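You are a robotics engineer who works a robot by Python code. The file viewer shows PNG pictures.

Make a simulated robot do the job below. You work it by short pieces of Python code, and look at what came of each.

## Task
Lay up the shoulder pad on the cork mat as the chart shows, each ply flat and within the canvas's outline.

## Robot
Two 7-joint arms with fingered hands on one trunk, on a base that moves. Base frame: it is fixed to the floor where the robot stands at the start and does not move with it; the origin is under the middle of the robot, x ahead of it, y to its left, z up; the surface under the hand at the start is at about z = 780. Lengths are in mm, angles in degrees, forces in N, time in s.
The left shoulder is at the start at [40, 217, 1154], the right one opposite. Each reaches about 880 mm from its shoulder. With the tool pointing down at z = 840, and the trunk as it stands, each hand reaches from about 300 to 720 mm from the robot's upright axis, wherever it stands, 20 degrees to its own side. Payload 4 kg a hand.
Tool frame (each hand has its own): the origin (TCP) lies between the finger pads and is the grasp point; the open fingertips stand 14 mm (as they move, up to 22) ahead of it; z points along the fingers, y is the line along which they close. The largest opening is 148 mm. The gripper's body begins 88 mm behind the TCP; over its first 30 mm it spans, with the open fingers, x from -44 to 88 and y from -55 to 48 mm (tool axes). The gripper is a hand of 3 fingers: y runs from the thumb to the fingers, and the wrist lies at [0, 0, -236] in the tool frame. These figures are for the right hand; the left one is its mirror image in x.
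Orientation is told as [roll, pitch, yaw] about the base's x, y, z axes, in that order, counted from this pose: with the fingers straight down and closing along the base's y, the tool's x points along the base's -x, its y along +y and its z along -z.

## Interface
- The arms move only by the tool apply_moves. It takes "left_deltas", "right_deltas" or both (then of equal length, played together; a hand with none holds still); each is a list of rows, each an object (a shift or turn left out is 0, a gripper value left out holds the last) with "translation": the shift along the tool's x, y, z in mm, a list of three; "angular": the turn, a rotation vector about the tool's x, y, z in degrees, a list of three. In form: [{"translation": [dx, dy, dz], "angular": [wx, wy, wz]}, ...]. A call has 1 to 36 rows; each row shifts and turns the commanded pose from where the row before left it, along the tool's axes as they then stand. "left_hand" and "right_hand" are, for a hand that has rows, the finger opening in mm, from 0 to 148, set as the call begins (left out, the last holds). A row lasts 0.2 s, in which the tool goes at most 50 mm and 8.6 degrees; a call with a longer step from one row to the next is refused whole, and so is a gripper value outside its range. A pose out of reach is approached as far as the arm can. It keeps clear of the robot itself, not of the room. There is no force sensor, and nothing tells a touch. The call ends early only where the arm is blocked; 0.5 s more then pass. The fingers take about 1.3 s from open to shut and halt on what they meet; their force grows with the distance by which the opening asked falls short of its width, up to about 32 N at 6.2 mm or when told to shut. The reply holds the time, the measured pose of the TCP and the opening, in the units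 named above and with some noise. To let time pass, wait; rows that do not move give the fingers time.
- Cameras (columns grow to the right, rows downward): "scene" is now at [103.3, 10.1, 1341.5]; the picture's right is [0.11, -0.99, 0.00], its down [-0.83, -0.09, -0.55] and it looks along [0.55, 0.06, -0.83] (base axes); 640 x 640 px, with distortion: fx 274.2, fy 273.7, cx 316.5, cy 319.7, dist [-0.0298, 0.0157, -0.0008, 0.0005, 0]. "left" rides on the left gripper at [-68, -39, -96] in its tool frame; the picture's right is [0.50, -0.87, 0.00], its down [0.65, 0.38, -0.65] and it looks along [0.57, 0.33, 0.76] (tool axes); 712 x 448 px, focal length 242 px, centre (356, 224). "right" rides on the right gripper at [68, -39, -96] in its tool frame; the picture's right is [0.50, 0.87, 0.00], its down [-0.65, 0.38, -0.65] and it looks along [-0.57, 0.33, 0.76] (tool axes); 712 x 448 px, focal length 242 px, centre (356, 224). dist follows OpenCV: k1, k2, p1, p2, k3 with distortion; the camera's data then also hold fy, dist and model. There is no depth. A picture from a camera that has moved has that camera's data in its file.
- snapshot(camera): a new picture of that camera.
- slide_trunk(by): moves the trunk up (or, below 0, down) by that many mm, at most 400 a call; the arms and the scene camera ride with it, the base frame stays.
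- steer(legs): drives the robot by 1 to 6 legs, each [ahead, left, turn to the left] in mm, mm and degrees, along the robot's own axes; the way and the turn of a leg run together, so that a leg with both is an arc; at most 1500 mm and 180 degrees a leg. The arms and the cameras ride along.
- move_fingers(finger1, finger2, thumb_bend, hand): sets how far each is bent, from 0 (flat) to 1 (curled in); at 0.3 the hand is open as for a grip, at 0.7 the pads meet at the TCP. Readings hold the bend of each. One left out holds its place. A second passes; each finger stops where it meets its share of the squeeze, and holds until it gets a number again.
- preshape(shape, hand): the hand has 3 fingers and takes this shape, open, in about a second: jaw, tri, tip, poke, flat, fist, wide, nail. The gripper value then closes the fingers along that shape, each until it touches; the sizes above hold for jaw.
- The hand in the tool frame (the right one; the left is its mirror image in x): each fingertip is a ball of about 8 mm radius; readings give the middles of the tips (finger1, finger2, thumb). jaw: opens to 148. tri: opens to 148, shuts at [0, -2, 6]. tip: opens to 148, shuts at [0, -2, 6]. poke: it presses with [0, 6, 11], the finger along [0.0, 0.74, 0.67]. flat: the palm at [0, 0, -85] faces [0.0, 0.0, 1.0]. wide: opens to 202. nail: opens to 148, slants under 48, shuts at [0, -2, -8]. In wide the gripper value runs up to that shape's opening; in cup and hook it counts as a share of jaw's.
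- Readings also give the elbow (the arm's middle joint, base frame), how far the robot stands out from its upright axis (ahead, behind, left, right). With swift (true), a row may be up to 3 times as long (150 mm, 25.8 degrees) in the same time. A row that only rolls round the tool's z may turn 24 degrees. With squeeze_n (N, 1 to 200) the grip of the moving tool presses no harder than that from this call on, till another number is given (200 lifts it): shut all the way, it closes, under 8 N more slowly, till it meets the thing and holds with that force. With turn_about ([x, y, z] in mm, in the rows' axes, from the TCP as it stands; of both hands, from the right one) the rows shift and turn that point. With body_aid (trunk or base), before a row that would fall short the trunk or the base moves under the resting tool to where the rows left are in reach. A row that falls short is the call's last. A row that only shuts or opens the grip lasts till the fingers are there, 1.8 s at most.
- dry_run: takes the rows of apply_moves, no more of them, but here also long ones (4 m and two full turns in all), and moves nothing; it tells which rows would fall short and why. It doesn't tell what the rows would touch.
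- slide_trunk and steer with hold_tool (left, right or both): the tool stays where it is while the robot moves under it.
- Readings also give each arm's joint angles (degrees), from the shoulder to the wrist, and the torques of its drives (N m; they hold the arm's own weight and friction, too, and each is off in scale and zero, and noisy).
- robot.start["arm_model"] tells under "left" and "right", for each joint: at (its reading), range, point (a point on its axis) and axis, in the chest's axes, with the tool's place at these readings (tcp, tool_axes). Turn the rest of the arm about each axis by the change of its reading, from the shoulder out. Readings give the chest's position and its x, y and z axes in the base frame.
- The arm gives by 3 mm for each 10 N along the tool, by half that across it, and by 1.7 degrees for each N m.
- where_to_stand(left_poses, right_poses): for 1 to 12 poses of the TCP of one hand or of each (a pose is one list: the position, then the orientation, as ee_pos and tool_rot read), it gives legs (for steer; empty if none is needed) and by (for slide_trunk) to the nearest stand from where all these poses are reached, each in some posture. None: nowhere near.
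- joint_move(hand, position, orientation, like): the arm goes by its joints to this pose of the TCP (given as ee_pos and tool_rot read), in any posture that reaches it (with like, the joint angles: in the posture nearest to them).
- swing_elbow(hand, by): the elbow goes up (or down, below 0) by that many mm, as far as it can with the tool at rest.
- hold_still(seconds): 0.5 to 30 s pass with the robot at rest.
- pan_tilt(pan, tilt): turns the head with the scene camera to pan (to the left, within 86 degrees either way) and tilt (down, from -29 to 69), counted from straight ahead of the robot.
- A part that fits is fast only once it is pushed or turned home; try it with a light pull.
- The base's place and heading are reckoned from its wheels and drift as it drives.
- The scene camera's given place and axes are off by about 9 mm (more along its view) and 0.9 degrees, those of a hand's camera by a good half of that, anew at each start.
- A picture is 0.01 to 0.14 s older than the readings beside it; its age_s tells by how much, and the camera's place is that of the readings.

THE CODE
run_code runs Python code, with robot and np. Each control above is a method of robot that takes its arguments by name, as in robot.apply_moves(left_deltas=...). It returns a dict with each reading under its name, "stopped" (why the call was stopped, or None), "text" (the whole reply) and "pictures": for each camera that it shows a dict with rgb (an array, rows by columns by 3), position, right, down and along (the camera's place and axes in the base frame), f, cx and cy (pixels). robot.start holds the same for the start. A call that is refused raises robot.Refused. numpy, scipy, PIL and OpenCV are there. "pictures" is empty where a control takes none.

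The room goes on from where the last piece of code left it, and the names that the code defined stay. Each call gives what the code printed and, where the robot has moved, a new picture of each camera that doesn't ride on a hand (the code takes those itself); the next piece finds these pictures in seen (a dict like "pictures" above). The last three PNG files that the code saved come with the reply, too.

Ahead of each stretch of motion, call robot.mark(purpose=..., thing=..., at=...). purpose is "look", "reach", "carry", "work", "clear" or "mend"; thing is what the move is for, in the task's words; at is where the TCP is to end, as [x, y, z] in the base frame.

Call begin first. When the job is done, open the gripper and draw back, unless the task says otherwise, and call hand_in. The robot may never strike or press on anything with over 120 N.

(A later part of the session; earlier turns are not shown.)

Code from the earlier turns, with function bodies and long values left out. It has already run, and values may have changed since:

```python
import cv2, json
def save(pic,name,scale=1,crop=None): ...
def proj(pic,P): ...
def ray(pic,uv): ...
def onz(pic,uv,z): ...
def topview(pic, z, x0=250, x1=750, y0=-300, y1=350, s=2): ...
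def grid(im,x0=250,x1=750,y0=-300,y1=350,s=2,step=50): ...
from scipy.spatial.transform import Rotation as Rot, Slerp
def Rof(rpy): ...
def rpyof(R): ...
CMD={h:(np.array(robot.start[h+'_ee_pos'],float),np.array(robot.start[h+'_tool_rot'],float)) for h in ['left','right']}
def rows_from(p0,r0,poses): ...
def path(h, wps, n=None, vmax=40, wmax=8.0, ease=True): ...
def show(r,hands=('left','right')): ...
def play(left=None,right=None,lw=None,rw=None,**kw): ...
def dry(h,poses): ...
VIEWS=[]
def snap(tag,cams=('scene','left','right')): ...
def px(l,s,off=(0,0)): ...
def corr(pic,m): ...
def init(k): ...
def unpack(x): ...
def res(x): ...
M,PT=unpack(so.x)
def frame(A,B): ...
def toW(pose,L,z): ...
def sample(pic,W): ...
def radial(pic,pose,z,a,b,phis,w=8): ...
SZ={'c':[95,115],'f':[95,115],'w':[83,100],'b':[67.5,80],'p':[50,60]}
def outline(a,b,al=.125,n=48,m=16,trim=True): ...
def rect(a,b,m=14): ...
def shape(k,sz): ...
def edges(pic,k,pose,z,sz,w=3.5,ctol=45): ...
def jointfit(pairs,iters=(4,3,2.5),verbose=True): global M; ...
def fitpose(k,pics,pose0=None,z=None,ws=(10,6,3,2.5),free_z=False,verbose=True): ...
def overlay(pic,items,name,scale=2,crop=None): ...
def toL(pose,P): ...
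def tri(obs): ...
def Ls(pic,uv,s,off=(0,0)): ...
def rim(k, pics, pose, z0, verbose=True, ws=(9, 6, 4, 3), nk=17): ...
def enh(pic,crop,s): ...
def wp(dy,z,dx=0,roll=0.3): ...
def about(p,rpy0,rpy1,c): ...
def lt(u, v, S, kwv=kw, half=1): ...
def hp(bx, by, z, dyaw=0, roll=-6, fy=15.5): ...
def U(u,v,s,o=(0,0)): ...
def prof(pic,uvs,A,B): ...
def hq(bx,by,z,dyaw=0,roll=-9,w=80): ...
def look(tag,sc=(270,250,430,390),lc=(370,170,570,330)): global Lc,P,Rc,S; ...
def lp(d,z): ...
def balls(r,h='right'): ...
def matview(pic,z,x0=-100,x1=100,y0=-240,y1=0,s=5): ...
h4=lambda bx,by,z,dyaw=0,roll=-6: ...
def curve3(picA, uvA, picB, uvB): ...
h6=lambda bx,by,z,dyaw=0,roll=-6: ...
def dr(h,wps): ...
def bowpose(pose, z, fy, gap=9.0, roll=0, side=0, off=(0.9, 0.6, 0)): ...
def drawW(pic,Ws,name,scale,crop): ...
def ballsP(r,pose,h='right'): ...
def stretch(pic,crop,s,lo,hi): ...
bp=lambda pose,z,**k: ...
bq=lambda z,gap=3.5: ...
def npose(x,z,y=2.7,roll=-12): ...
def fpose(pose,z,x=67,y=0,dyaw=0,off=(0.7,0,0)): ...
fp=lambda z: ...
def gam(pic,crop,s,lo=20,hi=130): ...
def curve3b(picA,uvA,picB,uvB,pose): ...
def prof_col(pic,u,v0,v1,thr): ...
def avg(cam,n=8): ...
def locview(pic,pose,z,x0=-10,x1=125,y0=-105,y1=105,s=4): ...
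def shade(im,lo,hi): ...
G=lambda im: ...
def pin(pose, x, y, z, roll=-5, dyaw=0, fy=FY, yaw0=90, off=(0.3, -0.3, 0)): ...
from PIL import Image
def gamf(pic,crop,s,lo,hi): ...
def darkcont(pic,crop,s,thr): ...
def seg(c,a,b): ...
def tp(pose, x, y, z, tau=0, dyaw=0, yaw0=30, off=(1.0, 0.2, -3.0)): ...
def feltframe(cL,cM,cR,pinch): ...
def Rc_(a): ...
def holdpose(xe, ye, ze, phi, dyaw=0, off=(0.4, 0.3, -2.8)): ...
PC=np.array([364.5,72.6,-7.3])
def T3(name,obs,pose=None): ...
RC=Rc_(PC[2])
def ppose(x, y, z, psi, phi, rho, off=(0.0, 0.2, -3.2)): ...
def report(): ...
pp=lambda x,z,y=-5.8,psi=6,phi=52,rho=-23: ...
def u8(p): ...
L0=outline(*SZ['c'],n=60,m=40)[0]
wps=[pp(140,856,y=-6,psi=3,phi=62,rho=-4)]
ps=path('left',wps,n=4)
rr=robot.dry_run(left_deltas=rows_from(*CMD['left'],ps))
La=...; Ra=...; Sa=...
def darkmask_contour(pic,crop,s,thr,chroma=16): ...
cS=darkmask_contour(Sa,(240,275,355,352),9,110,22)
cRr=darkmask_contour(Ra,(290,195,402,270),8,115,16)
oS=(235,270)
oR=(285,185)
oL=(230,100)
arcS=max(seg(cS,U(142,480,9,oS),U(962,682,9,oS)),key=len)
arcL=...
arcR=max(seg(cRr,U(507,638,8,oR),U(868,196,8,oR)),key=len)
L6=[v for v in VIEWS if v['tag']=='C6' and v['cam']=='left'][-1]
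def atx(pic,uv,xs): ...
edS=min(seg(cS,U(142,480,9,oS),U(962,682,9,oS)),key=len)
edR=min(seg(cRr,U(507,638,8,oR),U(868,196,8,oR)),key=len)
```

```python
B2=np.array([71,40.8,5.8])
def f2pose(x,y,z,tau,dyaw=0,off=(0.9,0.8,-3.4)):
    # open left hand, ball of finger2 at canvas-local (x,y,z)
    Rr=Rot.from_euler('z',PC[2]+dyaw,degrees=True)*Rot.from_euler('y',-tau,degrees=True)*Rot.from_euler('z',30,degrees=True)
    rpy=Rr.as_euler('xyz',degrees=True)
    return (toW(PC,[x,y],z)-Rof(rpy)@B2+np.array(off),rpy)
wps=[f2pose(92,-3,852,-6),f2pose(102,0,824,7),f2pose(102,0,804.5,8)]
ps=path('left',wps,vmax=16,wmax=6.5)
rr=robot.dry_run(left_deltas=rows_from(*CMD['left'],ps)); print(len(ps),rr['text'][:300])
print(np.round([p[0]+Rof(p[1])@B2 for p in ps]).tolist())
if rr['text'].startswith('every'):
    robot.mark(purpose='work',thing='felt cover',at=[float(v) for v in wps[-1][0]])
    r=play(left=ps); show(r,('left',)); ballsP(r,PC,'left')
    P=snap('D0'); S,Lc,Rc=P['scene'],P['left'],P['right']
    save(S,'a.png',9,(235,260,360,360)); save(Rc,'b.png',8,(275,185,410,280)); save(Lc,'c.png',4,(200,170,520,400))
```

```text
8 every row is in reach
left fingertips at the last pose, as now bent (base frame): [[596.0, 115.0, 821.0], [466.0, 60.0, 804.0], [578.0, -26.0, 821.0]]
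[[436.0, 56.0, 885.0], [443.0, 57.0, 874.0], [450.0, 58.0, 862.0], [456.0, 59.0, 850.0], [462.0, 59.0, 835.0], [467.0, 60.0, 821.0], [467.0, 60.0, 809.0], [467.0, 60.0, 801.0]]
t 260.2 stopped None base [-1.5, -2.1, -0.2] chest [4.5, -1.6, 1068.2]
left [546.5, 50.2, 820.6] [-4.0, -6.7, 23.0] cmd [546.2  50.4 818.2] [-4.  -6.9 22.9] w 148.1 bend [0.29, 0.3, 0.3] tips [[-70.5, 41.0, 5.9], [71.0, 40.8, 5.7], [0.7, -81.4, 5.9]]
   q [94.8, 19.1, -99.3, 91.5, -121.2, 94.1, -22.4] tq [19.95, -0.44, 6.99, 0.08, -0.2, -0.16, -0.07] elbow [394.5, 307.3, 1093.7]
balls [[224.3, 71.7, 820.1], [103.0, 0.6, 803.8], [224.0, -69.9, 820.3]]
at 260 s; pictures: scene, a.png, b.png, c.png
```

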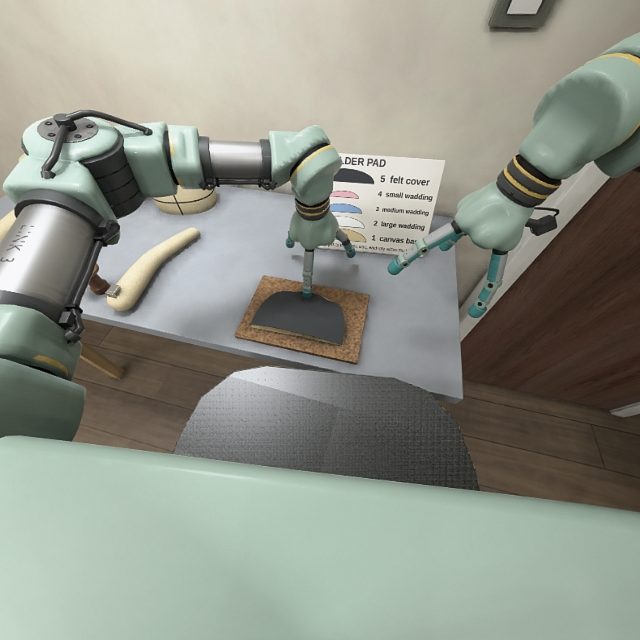

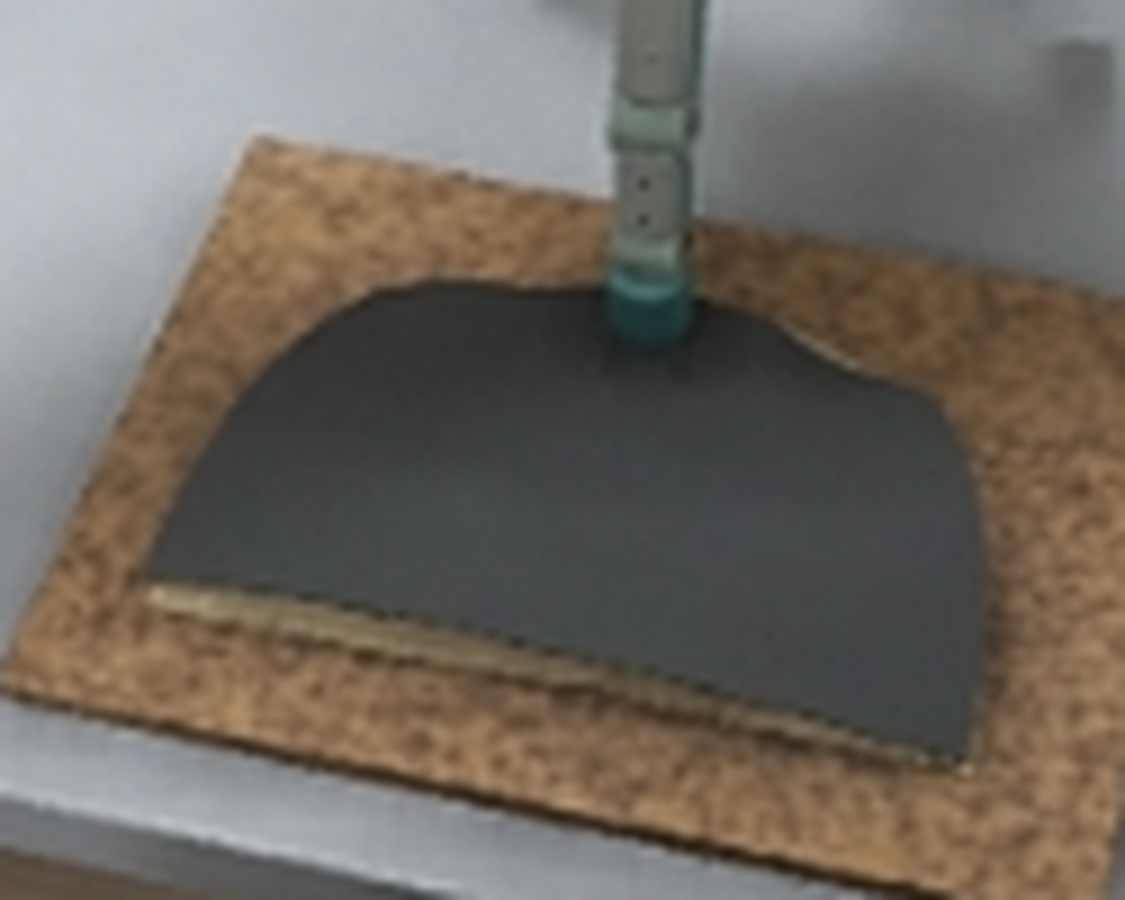

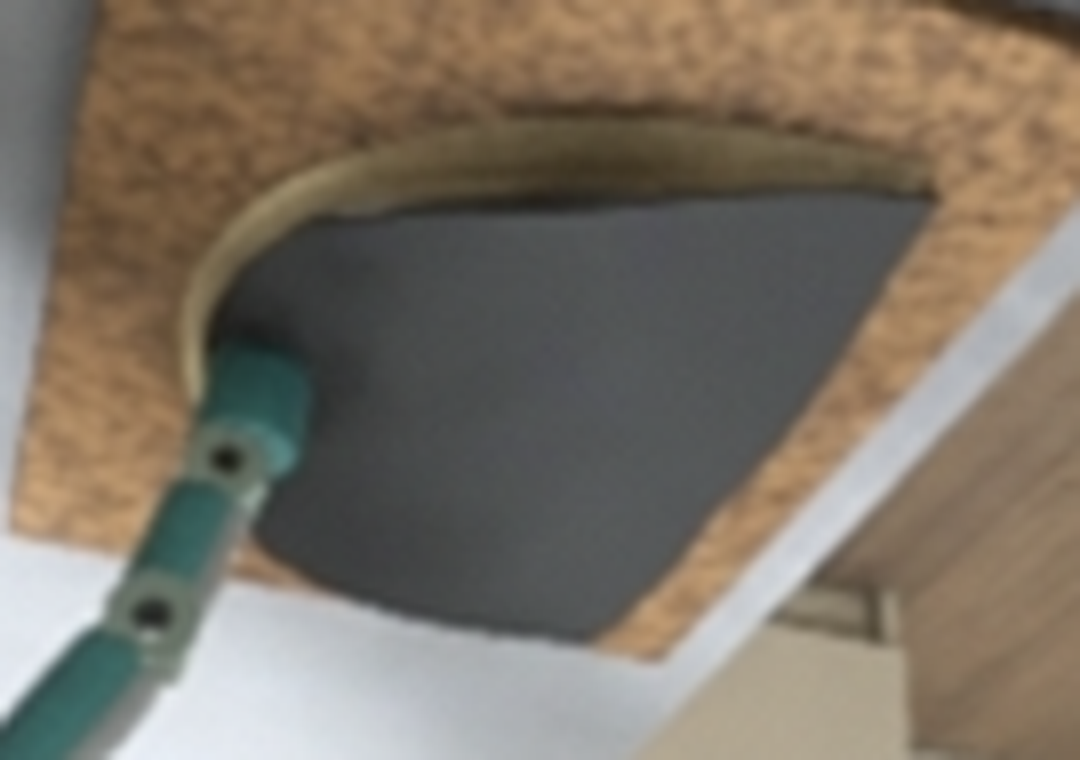

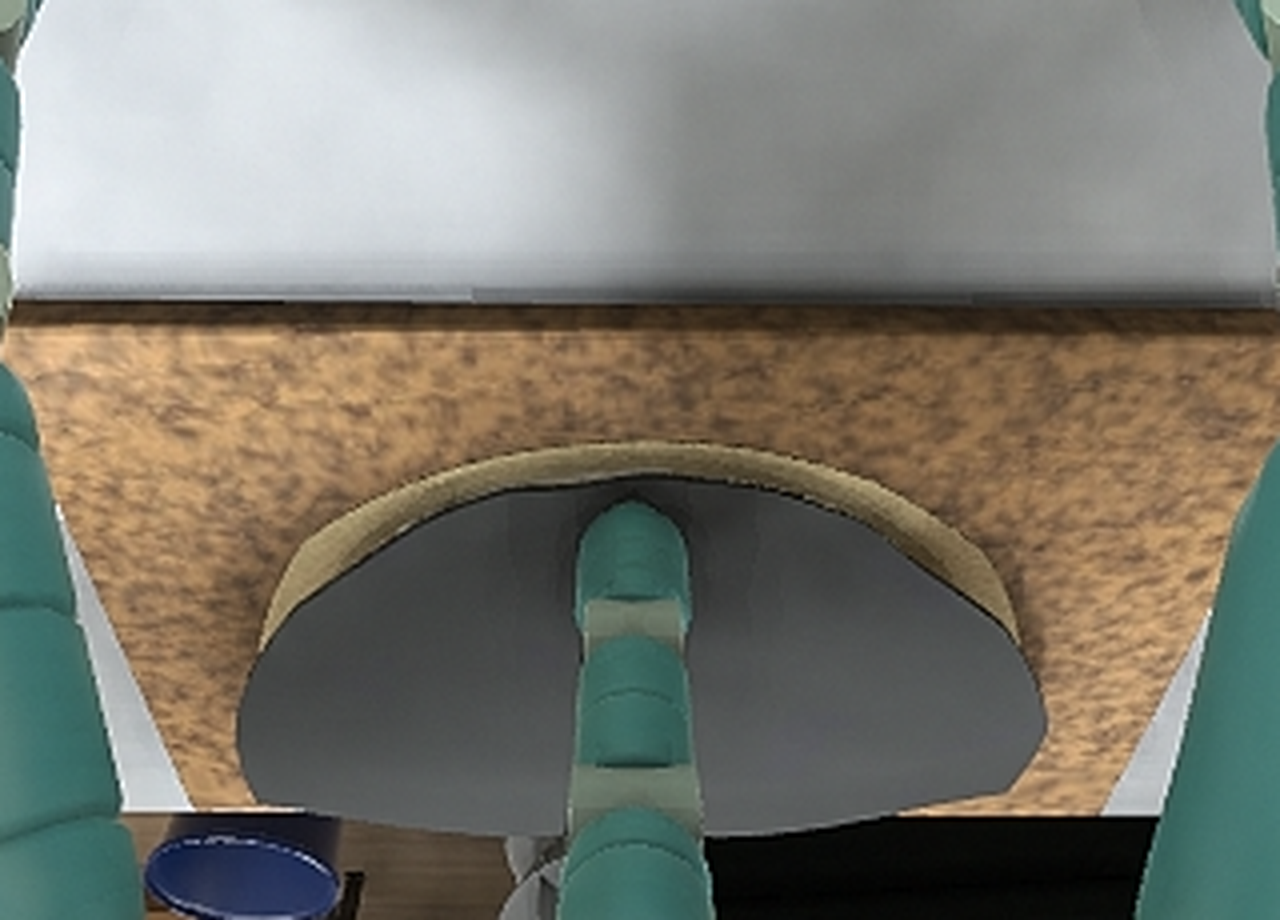

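```python
a=f2pose(102,0,801.5,8)
ps=[a,a,a]
robot.mark(purpose='work',thing='felt cover',at=[float(v) for v in a[0]])
r=play(left=ps[:2]); show(r,('left',)); ballsP(r,PC,'left')
P=snap('D1',['left']); save(P['left'],'a.png',4,(200,170,520,400))
wps=[f2pose(102,0,825,8),f2pose(102,0,858,6)]
robot.mark(purpose='clear',thing='felt cover',at=[float(v) for v in wps[-1][0]])
r=play(left=path('left',wps,vmax=14)); show(r,('left',)); ballsP(r,PC,'left')
P=snap('D2'); S,Lc,Rc=P['scene'],P['left'],P['right']
Sa=avg('scene',12); Ra=avg('right',10); La=avg('left',6)
save(u8(Sa),'b.png',9,(235,270,360,360)); save(u8(La),'c.png',5,(220,170,490,340))
```

```text
t 261.1 stopped None base [-1.5, -2.1, -0.2] chest [4.4, -1.6, 1068.3]
left [545.6, 49.7, 819.0] [-3.9, -6.6, 23.0] cmd [546.2  50.4 815.2] [-4.  -6.9 22.9] w 147.5 bend [0.29, 0.3, 0.3] tips [[-70.5, 41.0, 5.9], [71.0, 40.8, 5.7], [0.7, -81.4, 5.9]]
   q [94.6, 18.9, -99.4, 91.2, -121.2, 94.0, -22.5] tq [18.95, -0.68, 6.41, 0.07, -0.07, -0.04, -0.08] elbow [394.9, 305.8, 1091.4]
balls [[223.4, 71.1, 818.5], [102.1, 0.0, 802.4], [223.2, -70.5, 818.6]]
t 262.7 stopped None base [-1.5, -2.1, -0.2] chest [4.6, -1.6, 1068.2]
left [546.1, 49.0, 870.9] [-3.0, -5.3, 23.0] cmd [546.8  50.3 868.9] [-3.  -5.2 22.8] w 148.0 bend [0.29, 0.3, 0.3] tips [[-70.5, 41.0, 5.9], [71.0, 40.8, 5.7], [0.7, -81.4, 5.9]]
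   q [100.3, 18.3, -98.3, 88.9, -116.1, 98.9, -27.5] tq [20.8, -0.35, 7.15, -0.54, 0.0, 0.03, -0.09] elbow [391.7, 305.1, 1130.1]
balls [[223.9, 70.5, 869.4], [102.3, -0.7, 856.5], [223.8, -71.1, 869.2]]
at 263 s; pictures: scene, a.png, b.png, c.png
```

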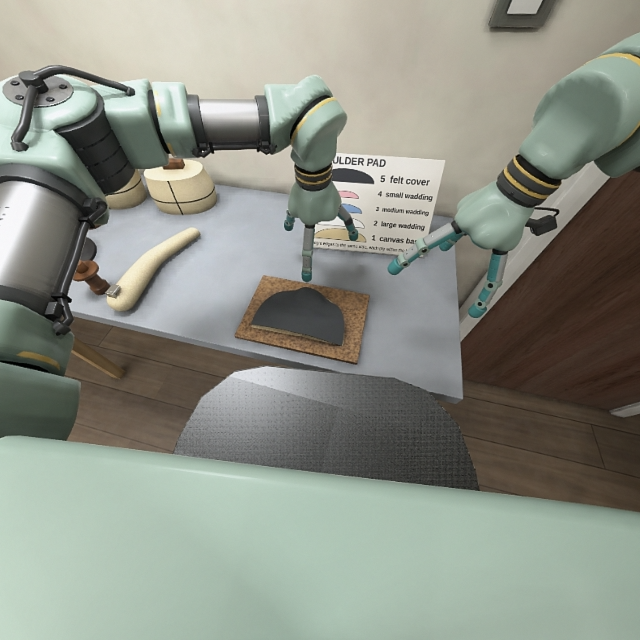

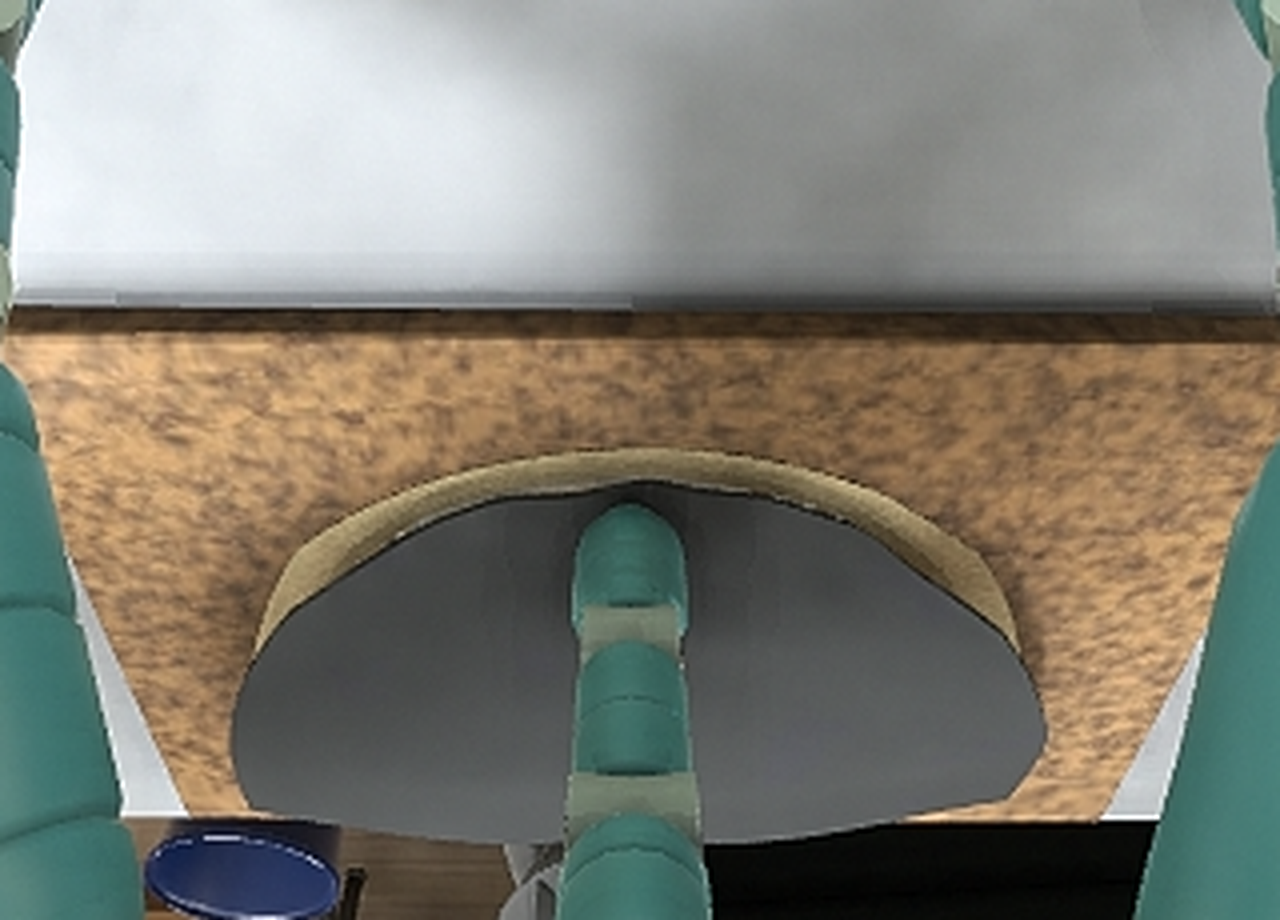

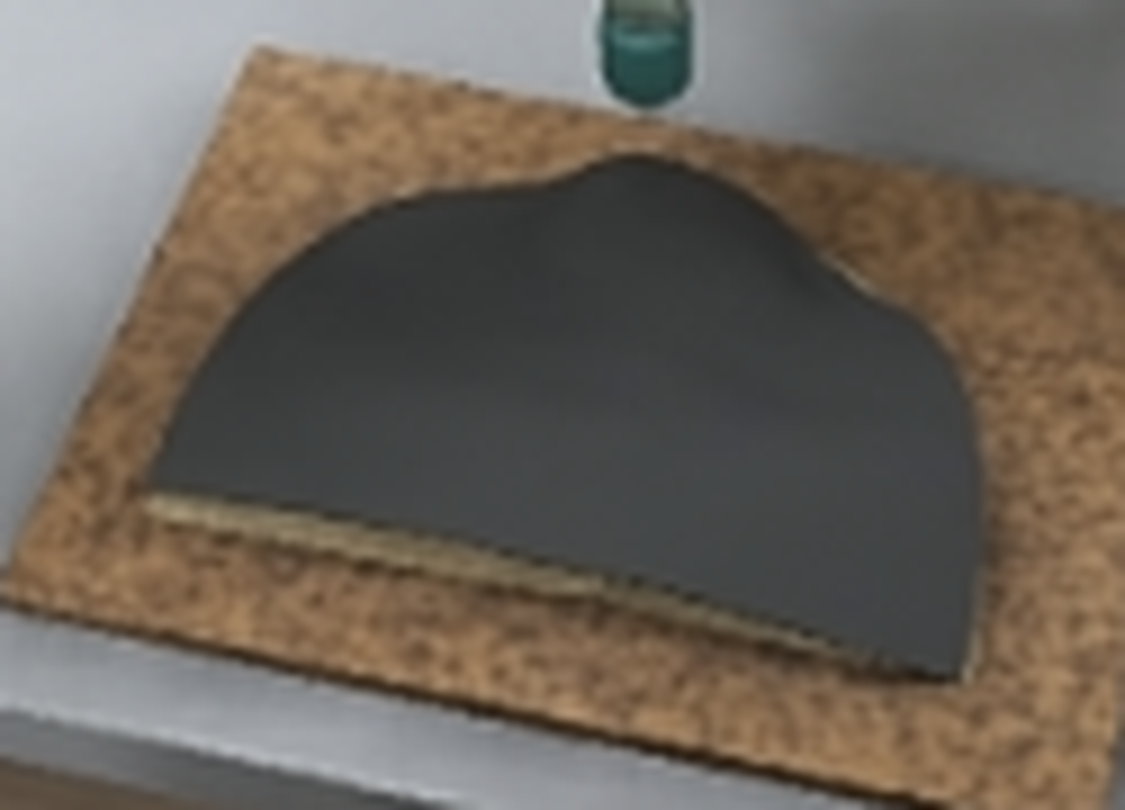

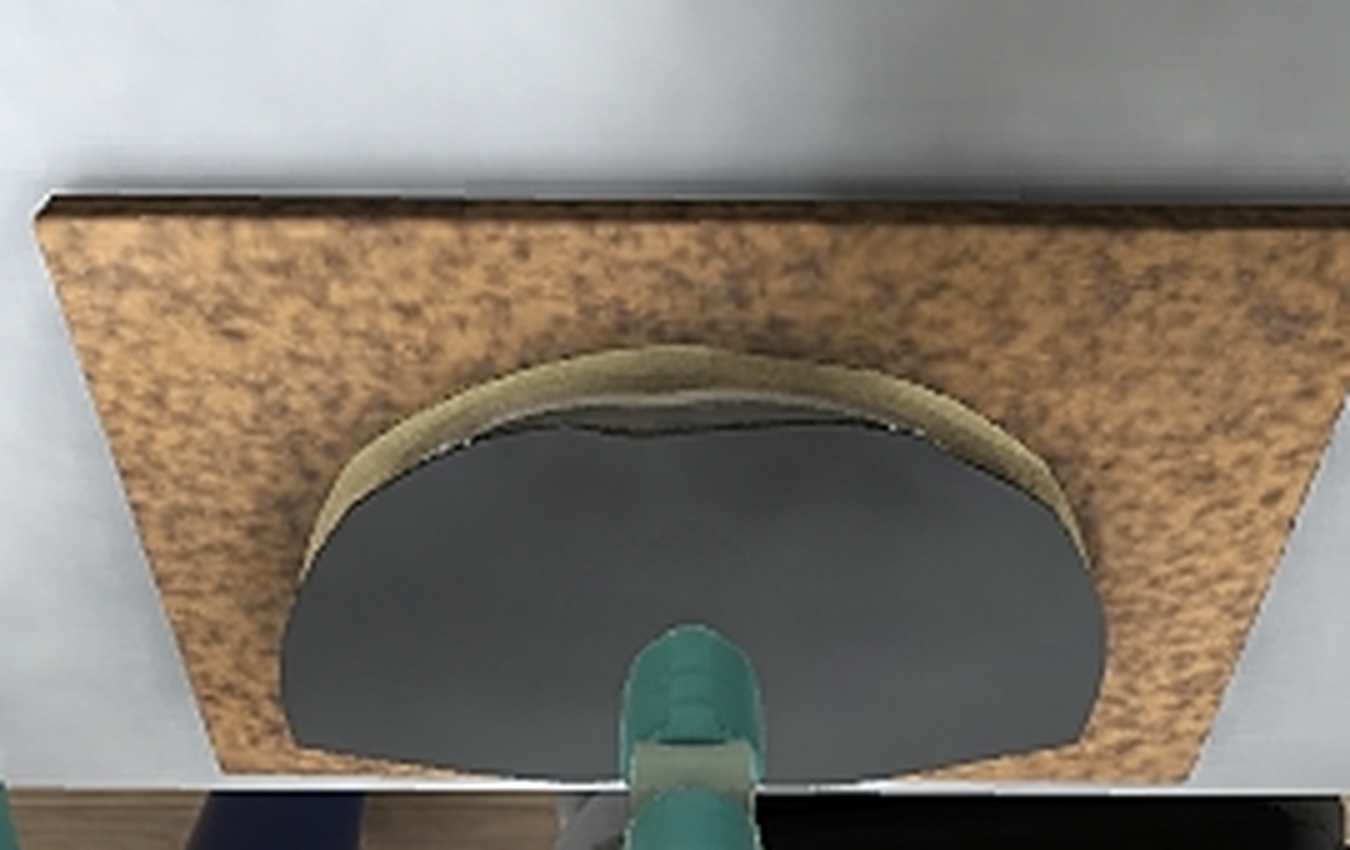

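```python
def measure_felt(Sa,Ra,La,arcLpts,oL,sL,verbose=True):
    cS=darkmask_contour(Sa,(240,275,355,352),9,110,22); cRr=darkmask_contour(Ra,(290,195,402,270),8,115,16)
    a,b=U(146,488,9,oS),U(964,686,9,oS); c,d=U(510,638,8,oR),U(864,194,8,oR)
    arcS=max(seg(cS,a,b),key=len); edS=min(seg(cS,a,b),key=len); arcR=max(seg(cRr,c,d),key=len); edR=min(seg(cRr,c,d),key=len)
    print('edge'); print(curve3b(Sa,edS[np.linspace(0,len(edS)-1,9).astype(int)],Ra,edR[::10],PC).round(1))
    if arcLpts is not None:
        arcL=np.array([U(*p,sL,oL) for p in arcLpts]); print('arc L with S'); print(curve3b(La,arcL,Sa,arcS[::12],PC).round(1))
    print('arc right S with R'); print(curve3b(Sa,arcS[np.linspace(0,len(arcS)-1,25).astype(int)][16:],Ra,arcR[::10],PC).round(1))
measure_felt(Sa,Ra,La,[(305,577),(350,508),(410,470),(470,442),(530,425),(570,426),(610,432),(640,435),(700,430),(760,424),(820,420),(890,428),(950,448),(1010,480),(1055,510)],(220,170),5)
save(u8(Ra),'a.png',8,(285,185,410,280))
Image.fromarray(gamf(La,(270,230,450,335),7,50,120)).save('b.png')
```

```text
edge
[[  3.4  92.9 799.2   1.7]
 [  1.5  67.9 801.8   0. ]
 [  0.8  43.9 804.7   0.3]
 [  0.6  20.6 805.7   0.1]
 [ -0.6  -2.4 805.3   0.1]
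 [ -1.8 -25.2 805.6   0.1]
 [ -2.6 -47.6 802.4   0.2]
 [ -3.3 -70.1 797.    0.1]
 [ -1.7 -91.9 795.6   0.6]]
arc L with S
[[ 66.6  77.6 808.1   0.2]
 [ 84.9  65.9 806.7   0.3]
 [ 93.9  53.2 805.5   0.3]
 [ 99.5  41.3 803.7   0.2]
 [103.8  29.5 803.6   0.1]
 [106.3  21.6 806.7   0.2]
 [108.8  13.8 811.2   0. ]
 [109.5   8.3 812.8   0.6]
 [110.7  -2.5 812.8   0.3]
 [110.2 -13.4 810.6   0.5]
 [107.6 -24.8 806.5   0. ]
 [101.4 -38.9 801.8   0.5]
 [ 94.  -51.7 799.2   0.4]
 [ 87.6 -63.9 801.5   0.4]
 [ 34.9 -92.6 757.8   0.2]]
arc right S with R
[[ 93.5 -53.5 798.8   0.3]
 [ 86.5 -67.  801.    0.7]
 [ 73.6 -77.7 802.    0.5]
 [ 59.7 -84.3 803.3   0.3]
 [ 47.  -88.7 802.3   0.6]
 [ 34.7 -91.6 801.    0.2]
 [ 23.  -92.9 798.8   0.7]
 [ 11.4 -93.4 796.2   0.5]
 [ -0.8 -91.9 793.9   0.2]]
at 263 s; pictures: a.png, b.png
```

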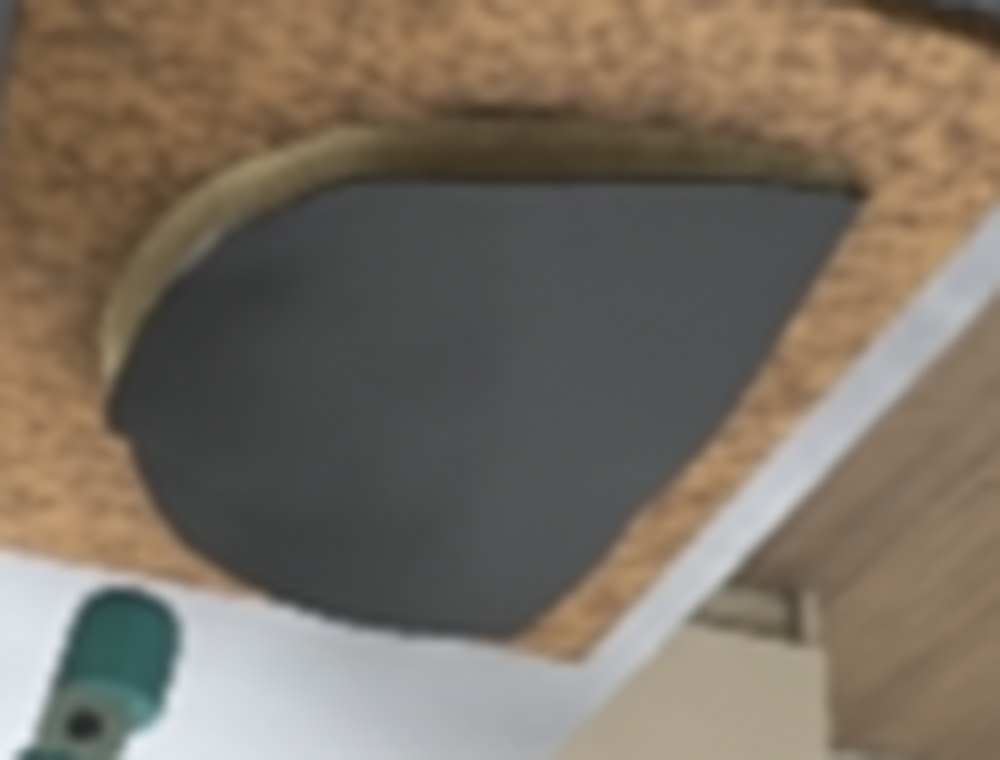

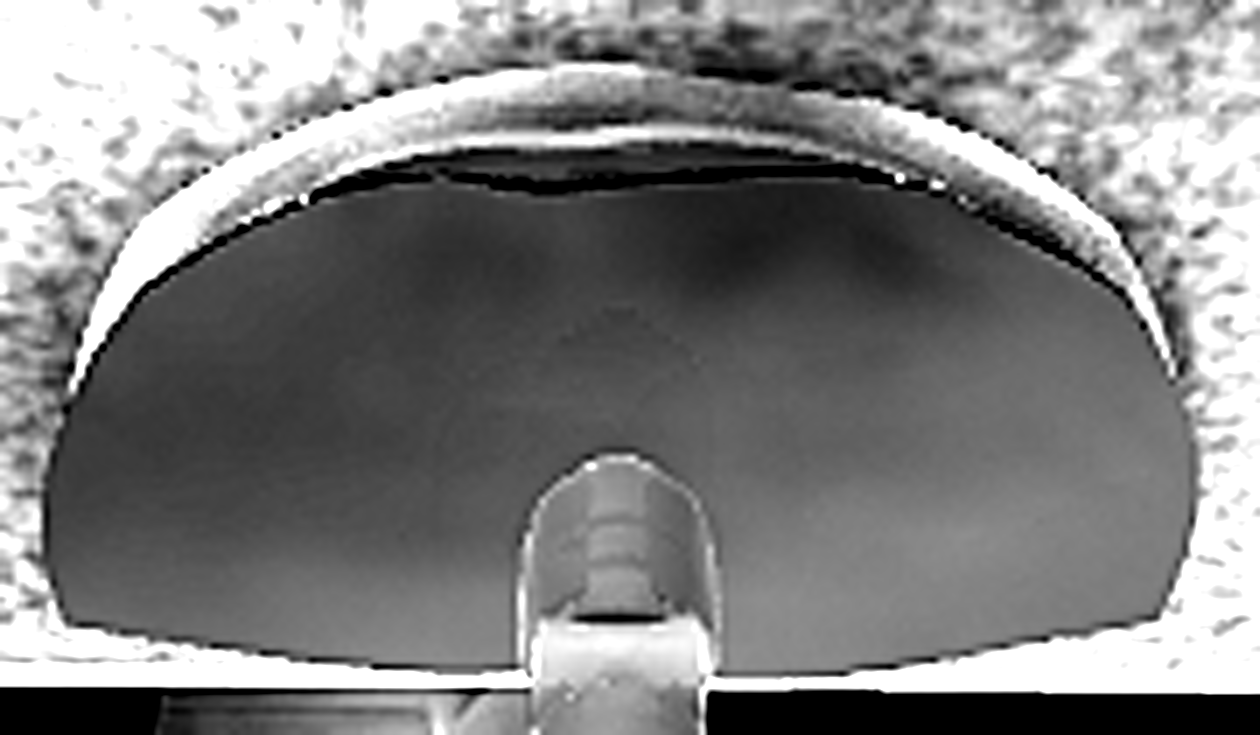

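```python
ql=corr(La,M['left'])
cp=[(303,570),(322,510),(345,463),(420,410),(500,377),(590,352),(680,345),(760,354),(840,365),(920,388),(990,422),(1050,468),(1080,530),(1092,565)]
Wc=onz(ql,np.array([U(*p,5,(220,170)) for p in cp]),791.8); Lc_=np.array([toL(PC,w) for w in Wc])
Lo,No=outline(*SZ['c'],n=400,m=200)
def sd(p):
    i=np.argmin(np.linalg.norm(Lo-p,axis=1)); return float((p-Lo[i])@No[i])
print('canvas rim vs model',[(np.round(p).tolist(),round(sd(p),1)) for p in Lc_])
fp=[(3.4,92.9),(1.5,67.9),(0.8,43.9),(0.6,20.6),(-0.6,-2.4),(-1.8,-25.2),(-2.6,-47.6),(-3.3,-70.1),(-1.7,-91.9),(11.4,-93.4),(23,-92.9),(34.7,-91.6),(47,-88.7),(59.7,-84.3),(73.6,-77.7),(86.5,-67),(87.6,-63.9),(94,-51.7),(101.4,-38.9),(107.6,-24.8),(110.7,-2.5),(106.3,21.6),(99.5,41.3),(93.9,53.2),(84.9,65.9),(66.6,77.6)]
print('felt rim vs model',[(p,round(sd(np.array(p)),1)) for p in fp])
try:
    Wr=rim('f',[u8(Sa),u8(Ra),u8(La)],np.array([*toW(PC,[-0.5,0],0)[:2],PC[2]-1.2]),803,ws=(7,5,3,3))
    Lr=np.array([toL(PC,w) for w in Wr]); print(np.round([sd(p) for p in Lr[:60:3]],1)); print(np.round([sd(p) for p in Lr[60::3]],1))
    drawW(u8(Sa),[Wr],'a.png',9,(235,270,360,360)); drawW(u8(Ra),[Wr],'b.png',8,(285,185,410,280)); drawW(u8(La),[Wr,toW(PC,L0,791.8)],'c.png',6,(260,220,460,340))
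except Exception as e: print(e)
```

```text
canvas rim vs model [([50.0, 85.0], -1.9), ([69.0, 78.0], -1.8), ([83.0, 71.0], -1.7), ([97.0, 53.0], -1.3), ([106.0, 37.0], -1.6), ([112.0, 19.0], -1.1), ([114.0, 1.0], -1.3), ([112.0, -14.0], -2.4), ([109.0, -30.0], -1.2), ([103.0, -46.0], 0.0), ([94.0, -61.0], 0.6), ([82.0, -75.0], 1.6), ([63.0, -85.0], 2.1), ([53.0, -89.0], 2.5)]
felt rim vs model [((3.4, 92.9), -2.6), ((1.5, 67.9), -1.5), ((0.8, 43.9), -0.8), ((0.6, 20.6), -0.6), ((-0.6, -2.4), 0.6), ((-1.8, -25.2), 1.8), ((-2.6, -47.6), 2.6), ((-3.3, -70.1), 3.3), ((-1.7, -91.9), 1.7), ((11.4, -93.4), -1.7), ((23, -92.9), -1.0), ((34.7, -91.6), -0.1), ((47, -88.7), 0.3), ((59.7, -84.3), 0.4), ((73.6, -77.7), 0.1), ((86.5, -67), -1.9), ((87.6, -63.9), -3.0), ((94, -51.7), -4.9), ((101.4, -38.9), -4.6), ((107.6, -24.8), -3.9), ((110.7, -2.5), -4.3), ((106.3, 21.6), -6.0), ((99.5, 41.3), -5.3), ((93.9, 53.2), -4.2), ((84.9, 65.9), -3.8), ((66.6, 77.6), -3.1)]
arc  y [-95 -93 -89 -84 -77 -67 -54 -41 -27 -12   2  17  31  45  59  71  79  86  91  94]
     z [798.3 800.9 804.1 805.2 804.3 801.9 799.6 800.8 806.2 811.7 814.  811.3 805.5 803.2 805.6 806.5 807.9 807.4 805.3 802.3]
edge y [ 88  79  70  61  52  43  34  25  16   7  -2 -11 -20 -29 -38 -47 -56 -65 -75 -84]
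     z [802.4 803.7 805.3 806.7 807.8 808.8 809.7 809.4 807.9 806.6 806.4 807.8 808.8 809.  808.5 807.6 806.1 804.1 802.  800.1]
[-0.8  0.3  1.1  1.1  0.2 -2.7 -4.9 -4.7 -3.9 -3.6 -4.2 -5.4 -5.4 -4.5 -3.7 -3.5 -3.  -2.3 -1.6 -1. ]
[-0.2  0.1  0.4  0.7  0.8  0.7  0.9  1.4  1.8  2.3  2.6  2.6  2.7  3. ]
at 263 s; pictures: a.png, b.png, c.png
```

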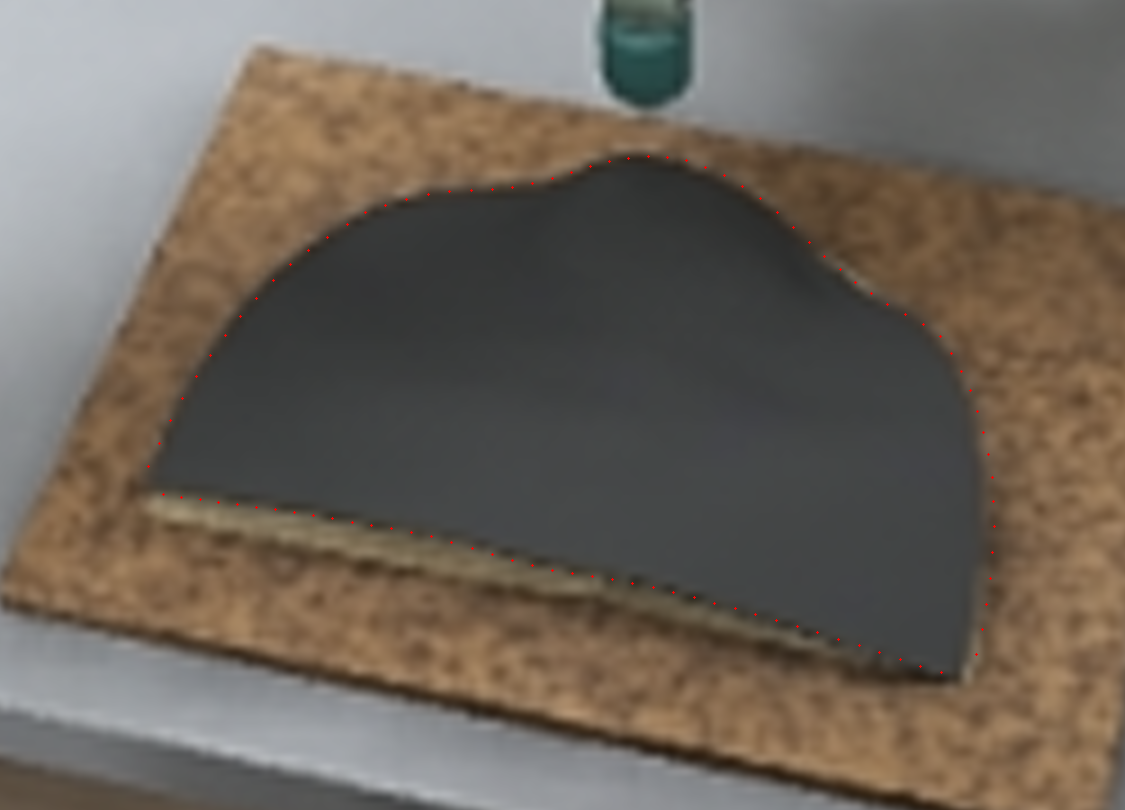

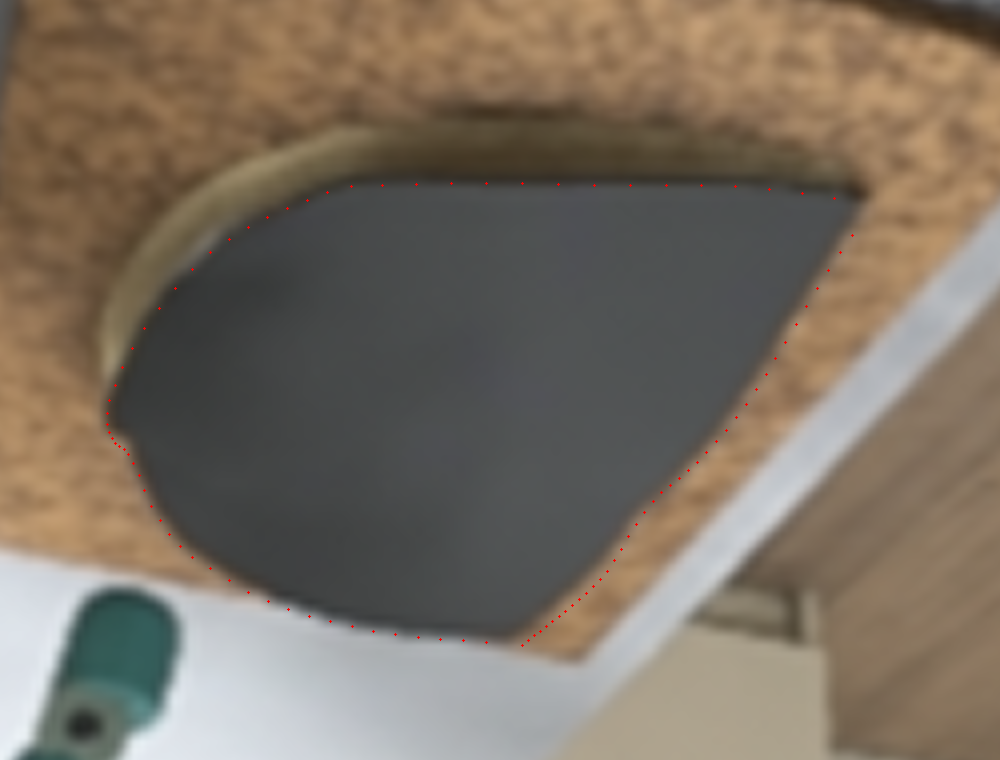

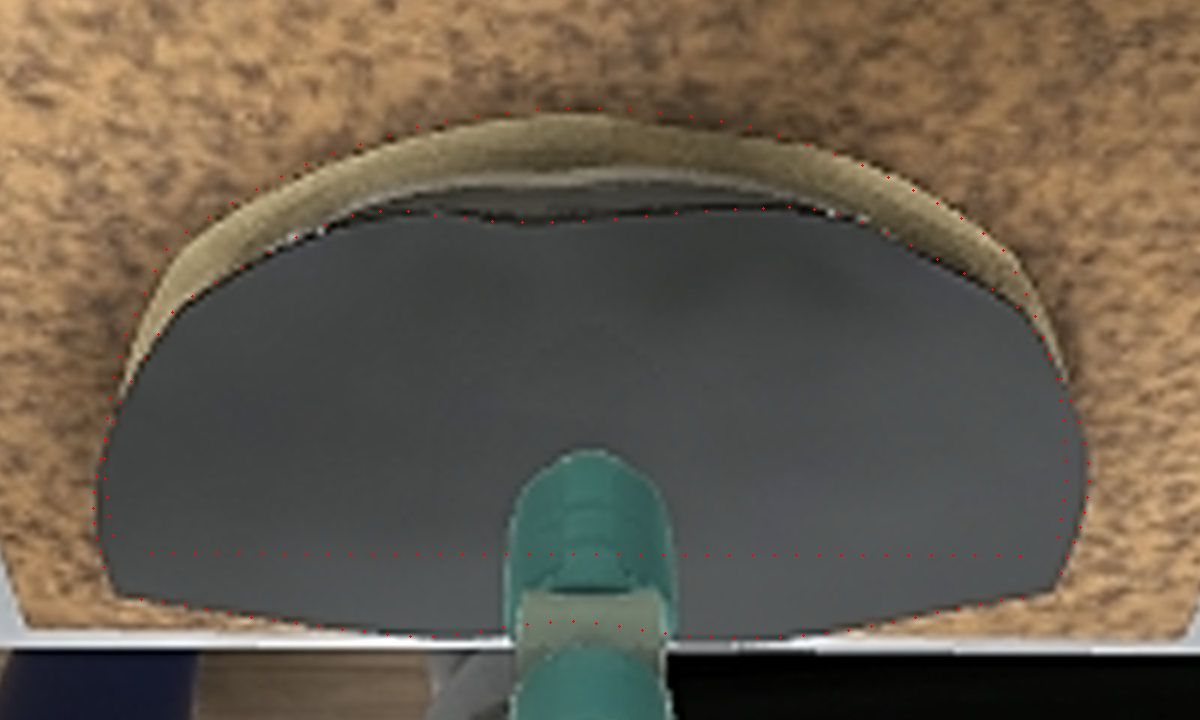

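```python
OF2=(0.6,1.2,-2.2)
wps=[f2pose(45,-15,848,7,off=OF2),f2pose(-12,-28,830,7,off=OF2),f2pose(-14,-28,807,7,off=OF2)]
ps=path('left',wps,vmax=24,wmax=6.5)
rr=robot.dry_run(left_deltas=rows_from(*CMD['left'],ps)); print(len(ps),rr['text'][:300])
print(np.round([np.r_[toL(PC,p[0]+Rof(p[1])@B2),(p[0]+Rof(p[1])@B2)[2]] for p in ps]).tolist())
```

```text
8 every row is in reach
left fingertips at the last pose, as now bent (base frame): [[477.0, 102.0, 822.0], [347.0, 47.0, 807.0], [459.0, -39.0, 823.0]]
[[92.0, -2.0, 854.0], [72.0, -7.0, 851.0], [51.0, -12.0, 847.0], [29.0, -18.0, 843.0], [4.0, -23.0, 837.0], [-11.0, -27.0, 829.0], [-13.0, -27.0, 815.0], [-14.0, -27.0, 805.0]]
at 263 s; pictures: scene
```

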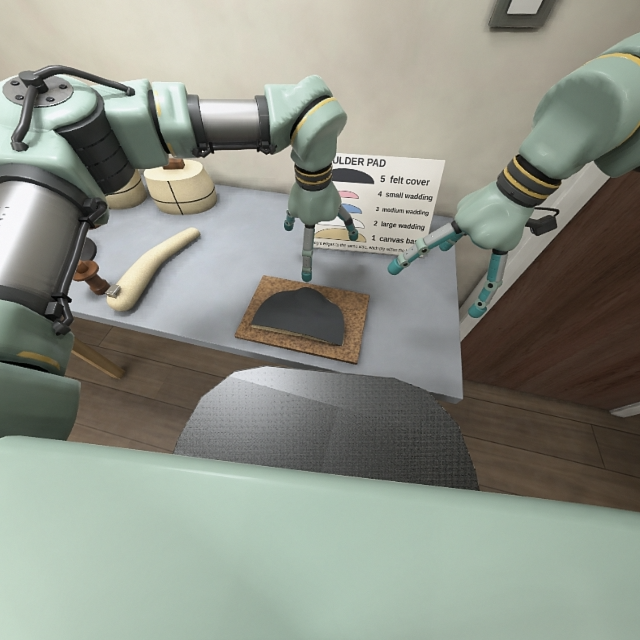

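```python
wps=[f2pose(45,-15,848,7,off=OF2),f2pose(-16,-28,830,7,off=OF2),f2pose(-15.5,-28,807,7,off=OF2)]
ps=path('left',wps,vmax=22,wmax=6.5)
robot.mark(purpose='reach',thing='felt cover',at=[float(v) for v in wps[-1][0]])
r=play(left=ps); show(r,('left',)); Wb=ballsP(r,PC,'left')
P=snap('E0'); S,Lc,Rc=P['scene'],P['left'],P['right']
Sa=avg('scene',8); Ra=avg('right',8); La=avg('left',6)
def circ(pic,c,rad=8):
    q=corr(pic,M[pic['cam']]); d=c-q['position']; d/=np.linalg.norm(d); a=np.cross(d,[0,0,1.]); a/=np.linalg.norm(a); b=np.cross(d,a); t=np.linspace(0,2*np.pi,24,endpoint=False)
    return c+rad*(np.cos(t)[:,None]*a+np.sin(t)[:,None]*b)
drawW(u8(Sa),[circ(Sa,Wb[1])],'a.png',9,(235,270,360,360)); drawW(u8(Ra),[circ(Ra,Wb[1])],'b.png',8,(285,185,410,280)); save(Lc,'c.png',2)
```

```text
t 265.0 stopped None base [-1.5, -2.1, -0.2] chest [4.3, -1.6, 1068.2]
left [424.7, 36.8, 822.5] [-3.6, -6.2, 23.0] cmd [426.1  37.9 820.5] [-3.5 -6.1 22.9] w 148.0 bend [0.29, 0.3, 0.3] tips [[-70.5, 41.0, 5.9], [71.0, 40.8, 5.7], [0.7, -81.4, 5.9]]
   q [95.6, 20.9, -98.4, 117.4, -125.7, 98.2, -0.2] tq [17.47, 0.15, 6.85, 0.65, -0.12, -0.1, -0.05] elbow [390.6, 315.6, 1095.6]
balls [[105.1, 43.0, 821.7], [-16.3, -28.2, 806.6], [104.9, -98.6, 821.7]]
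at 265 s; pictures: scene, a.png, b.png, c.png
```

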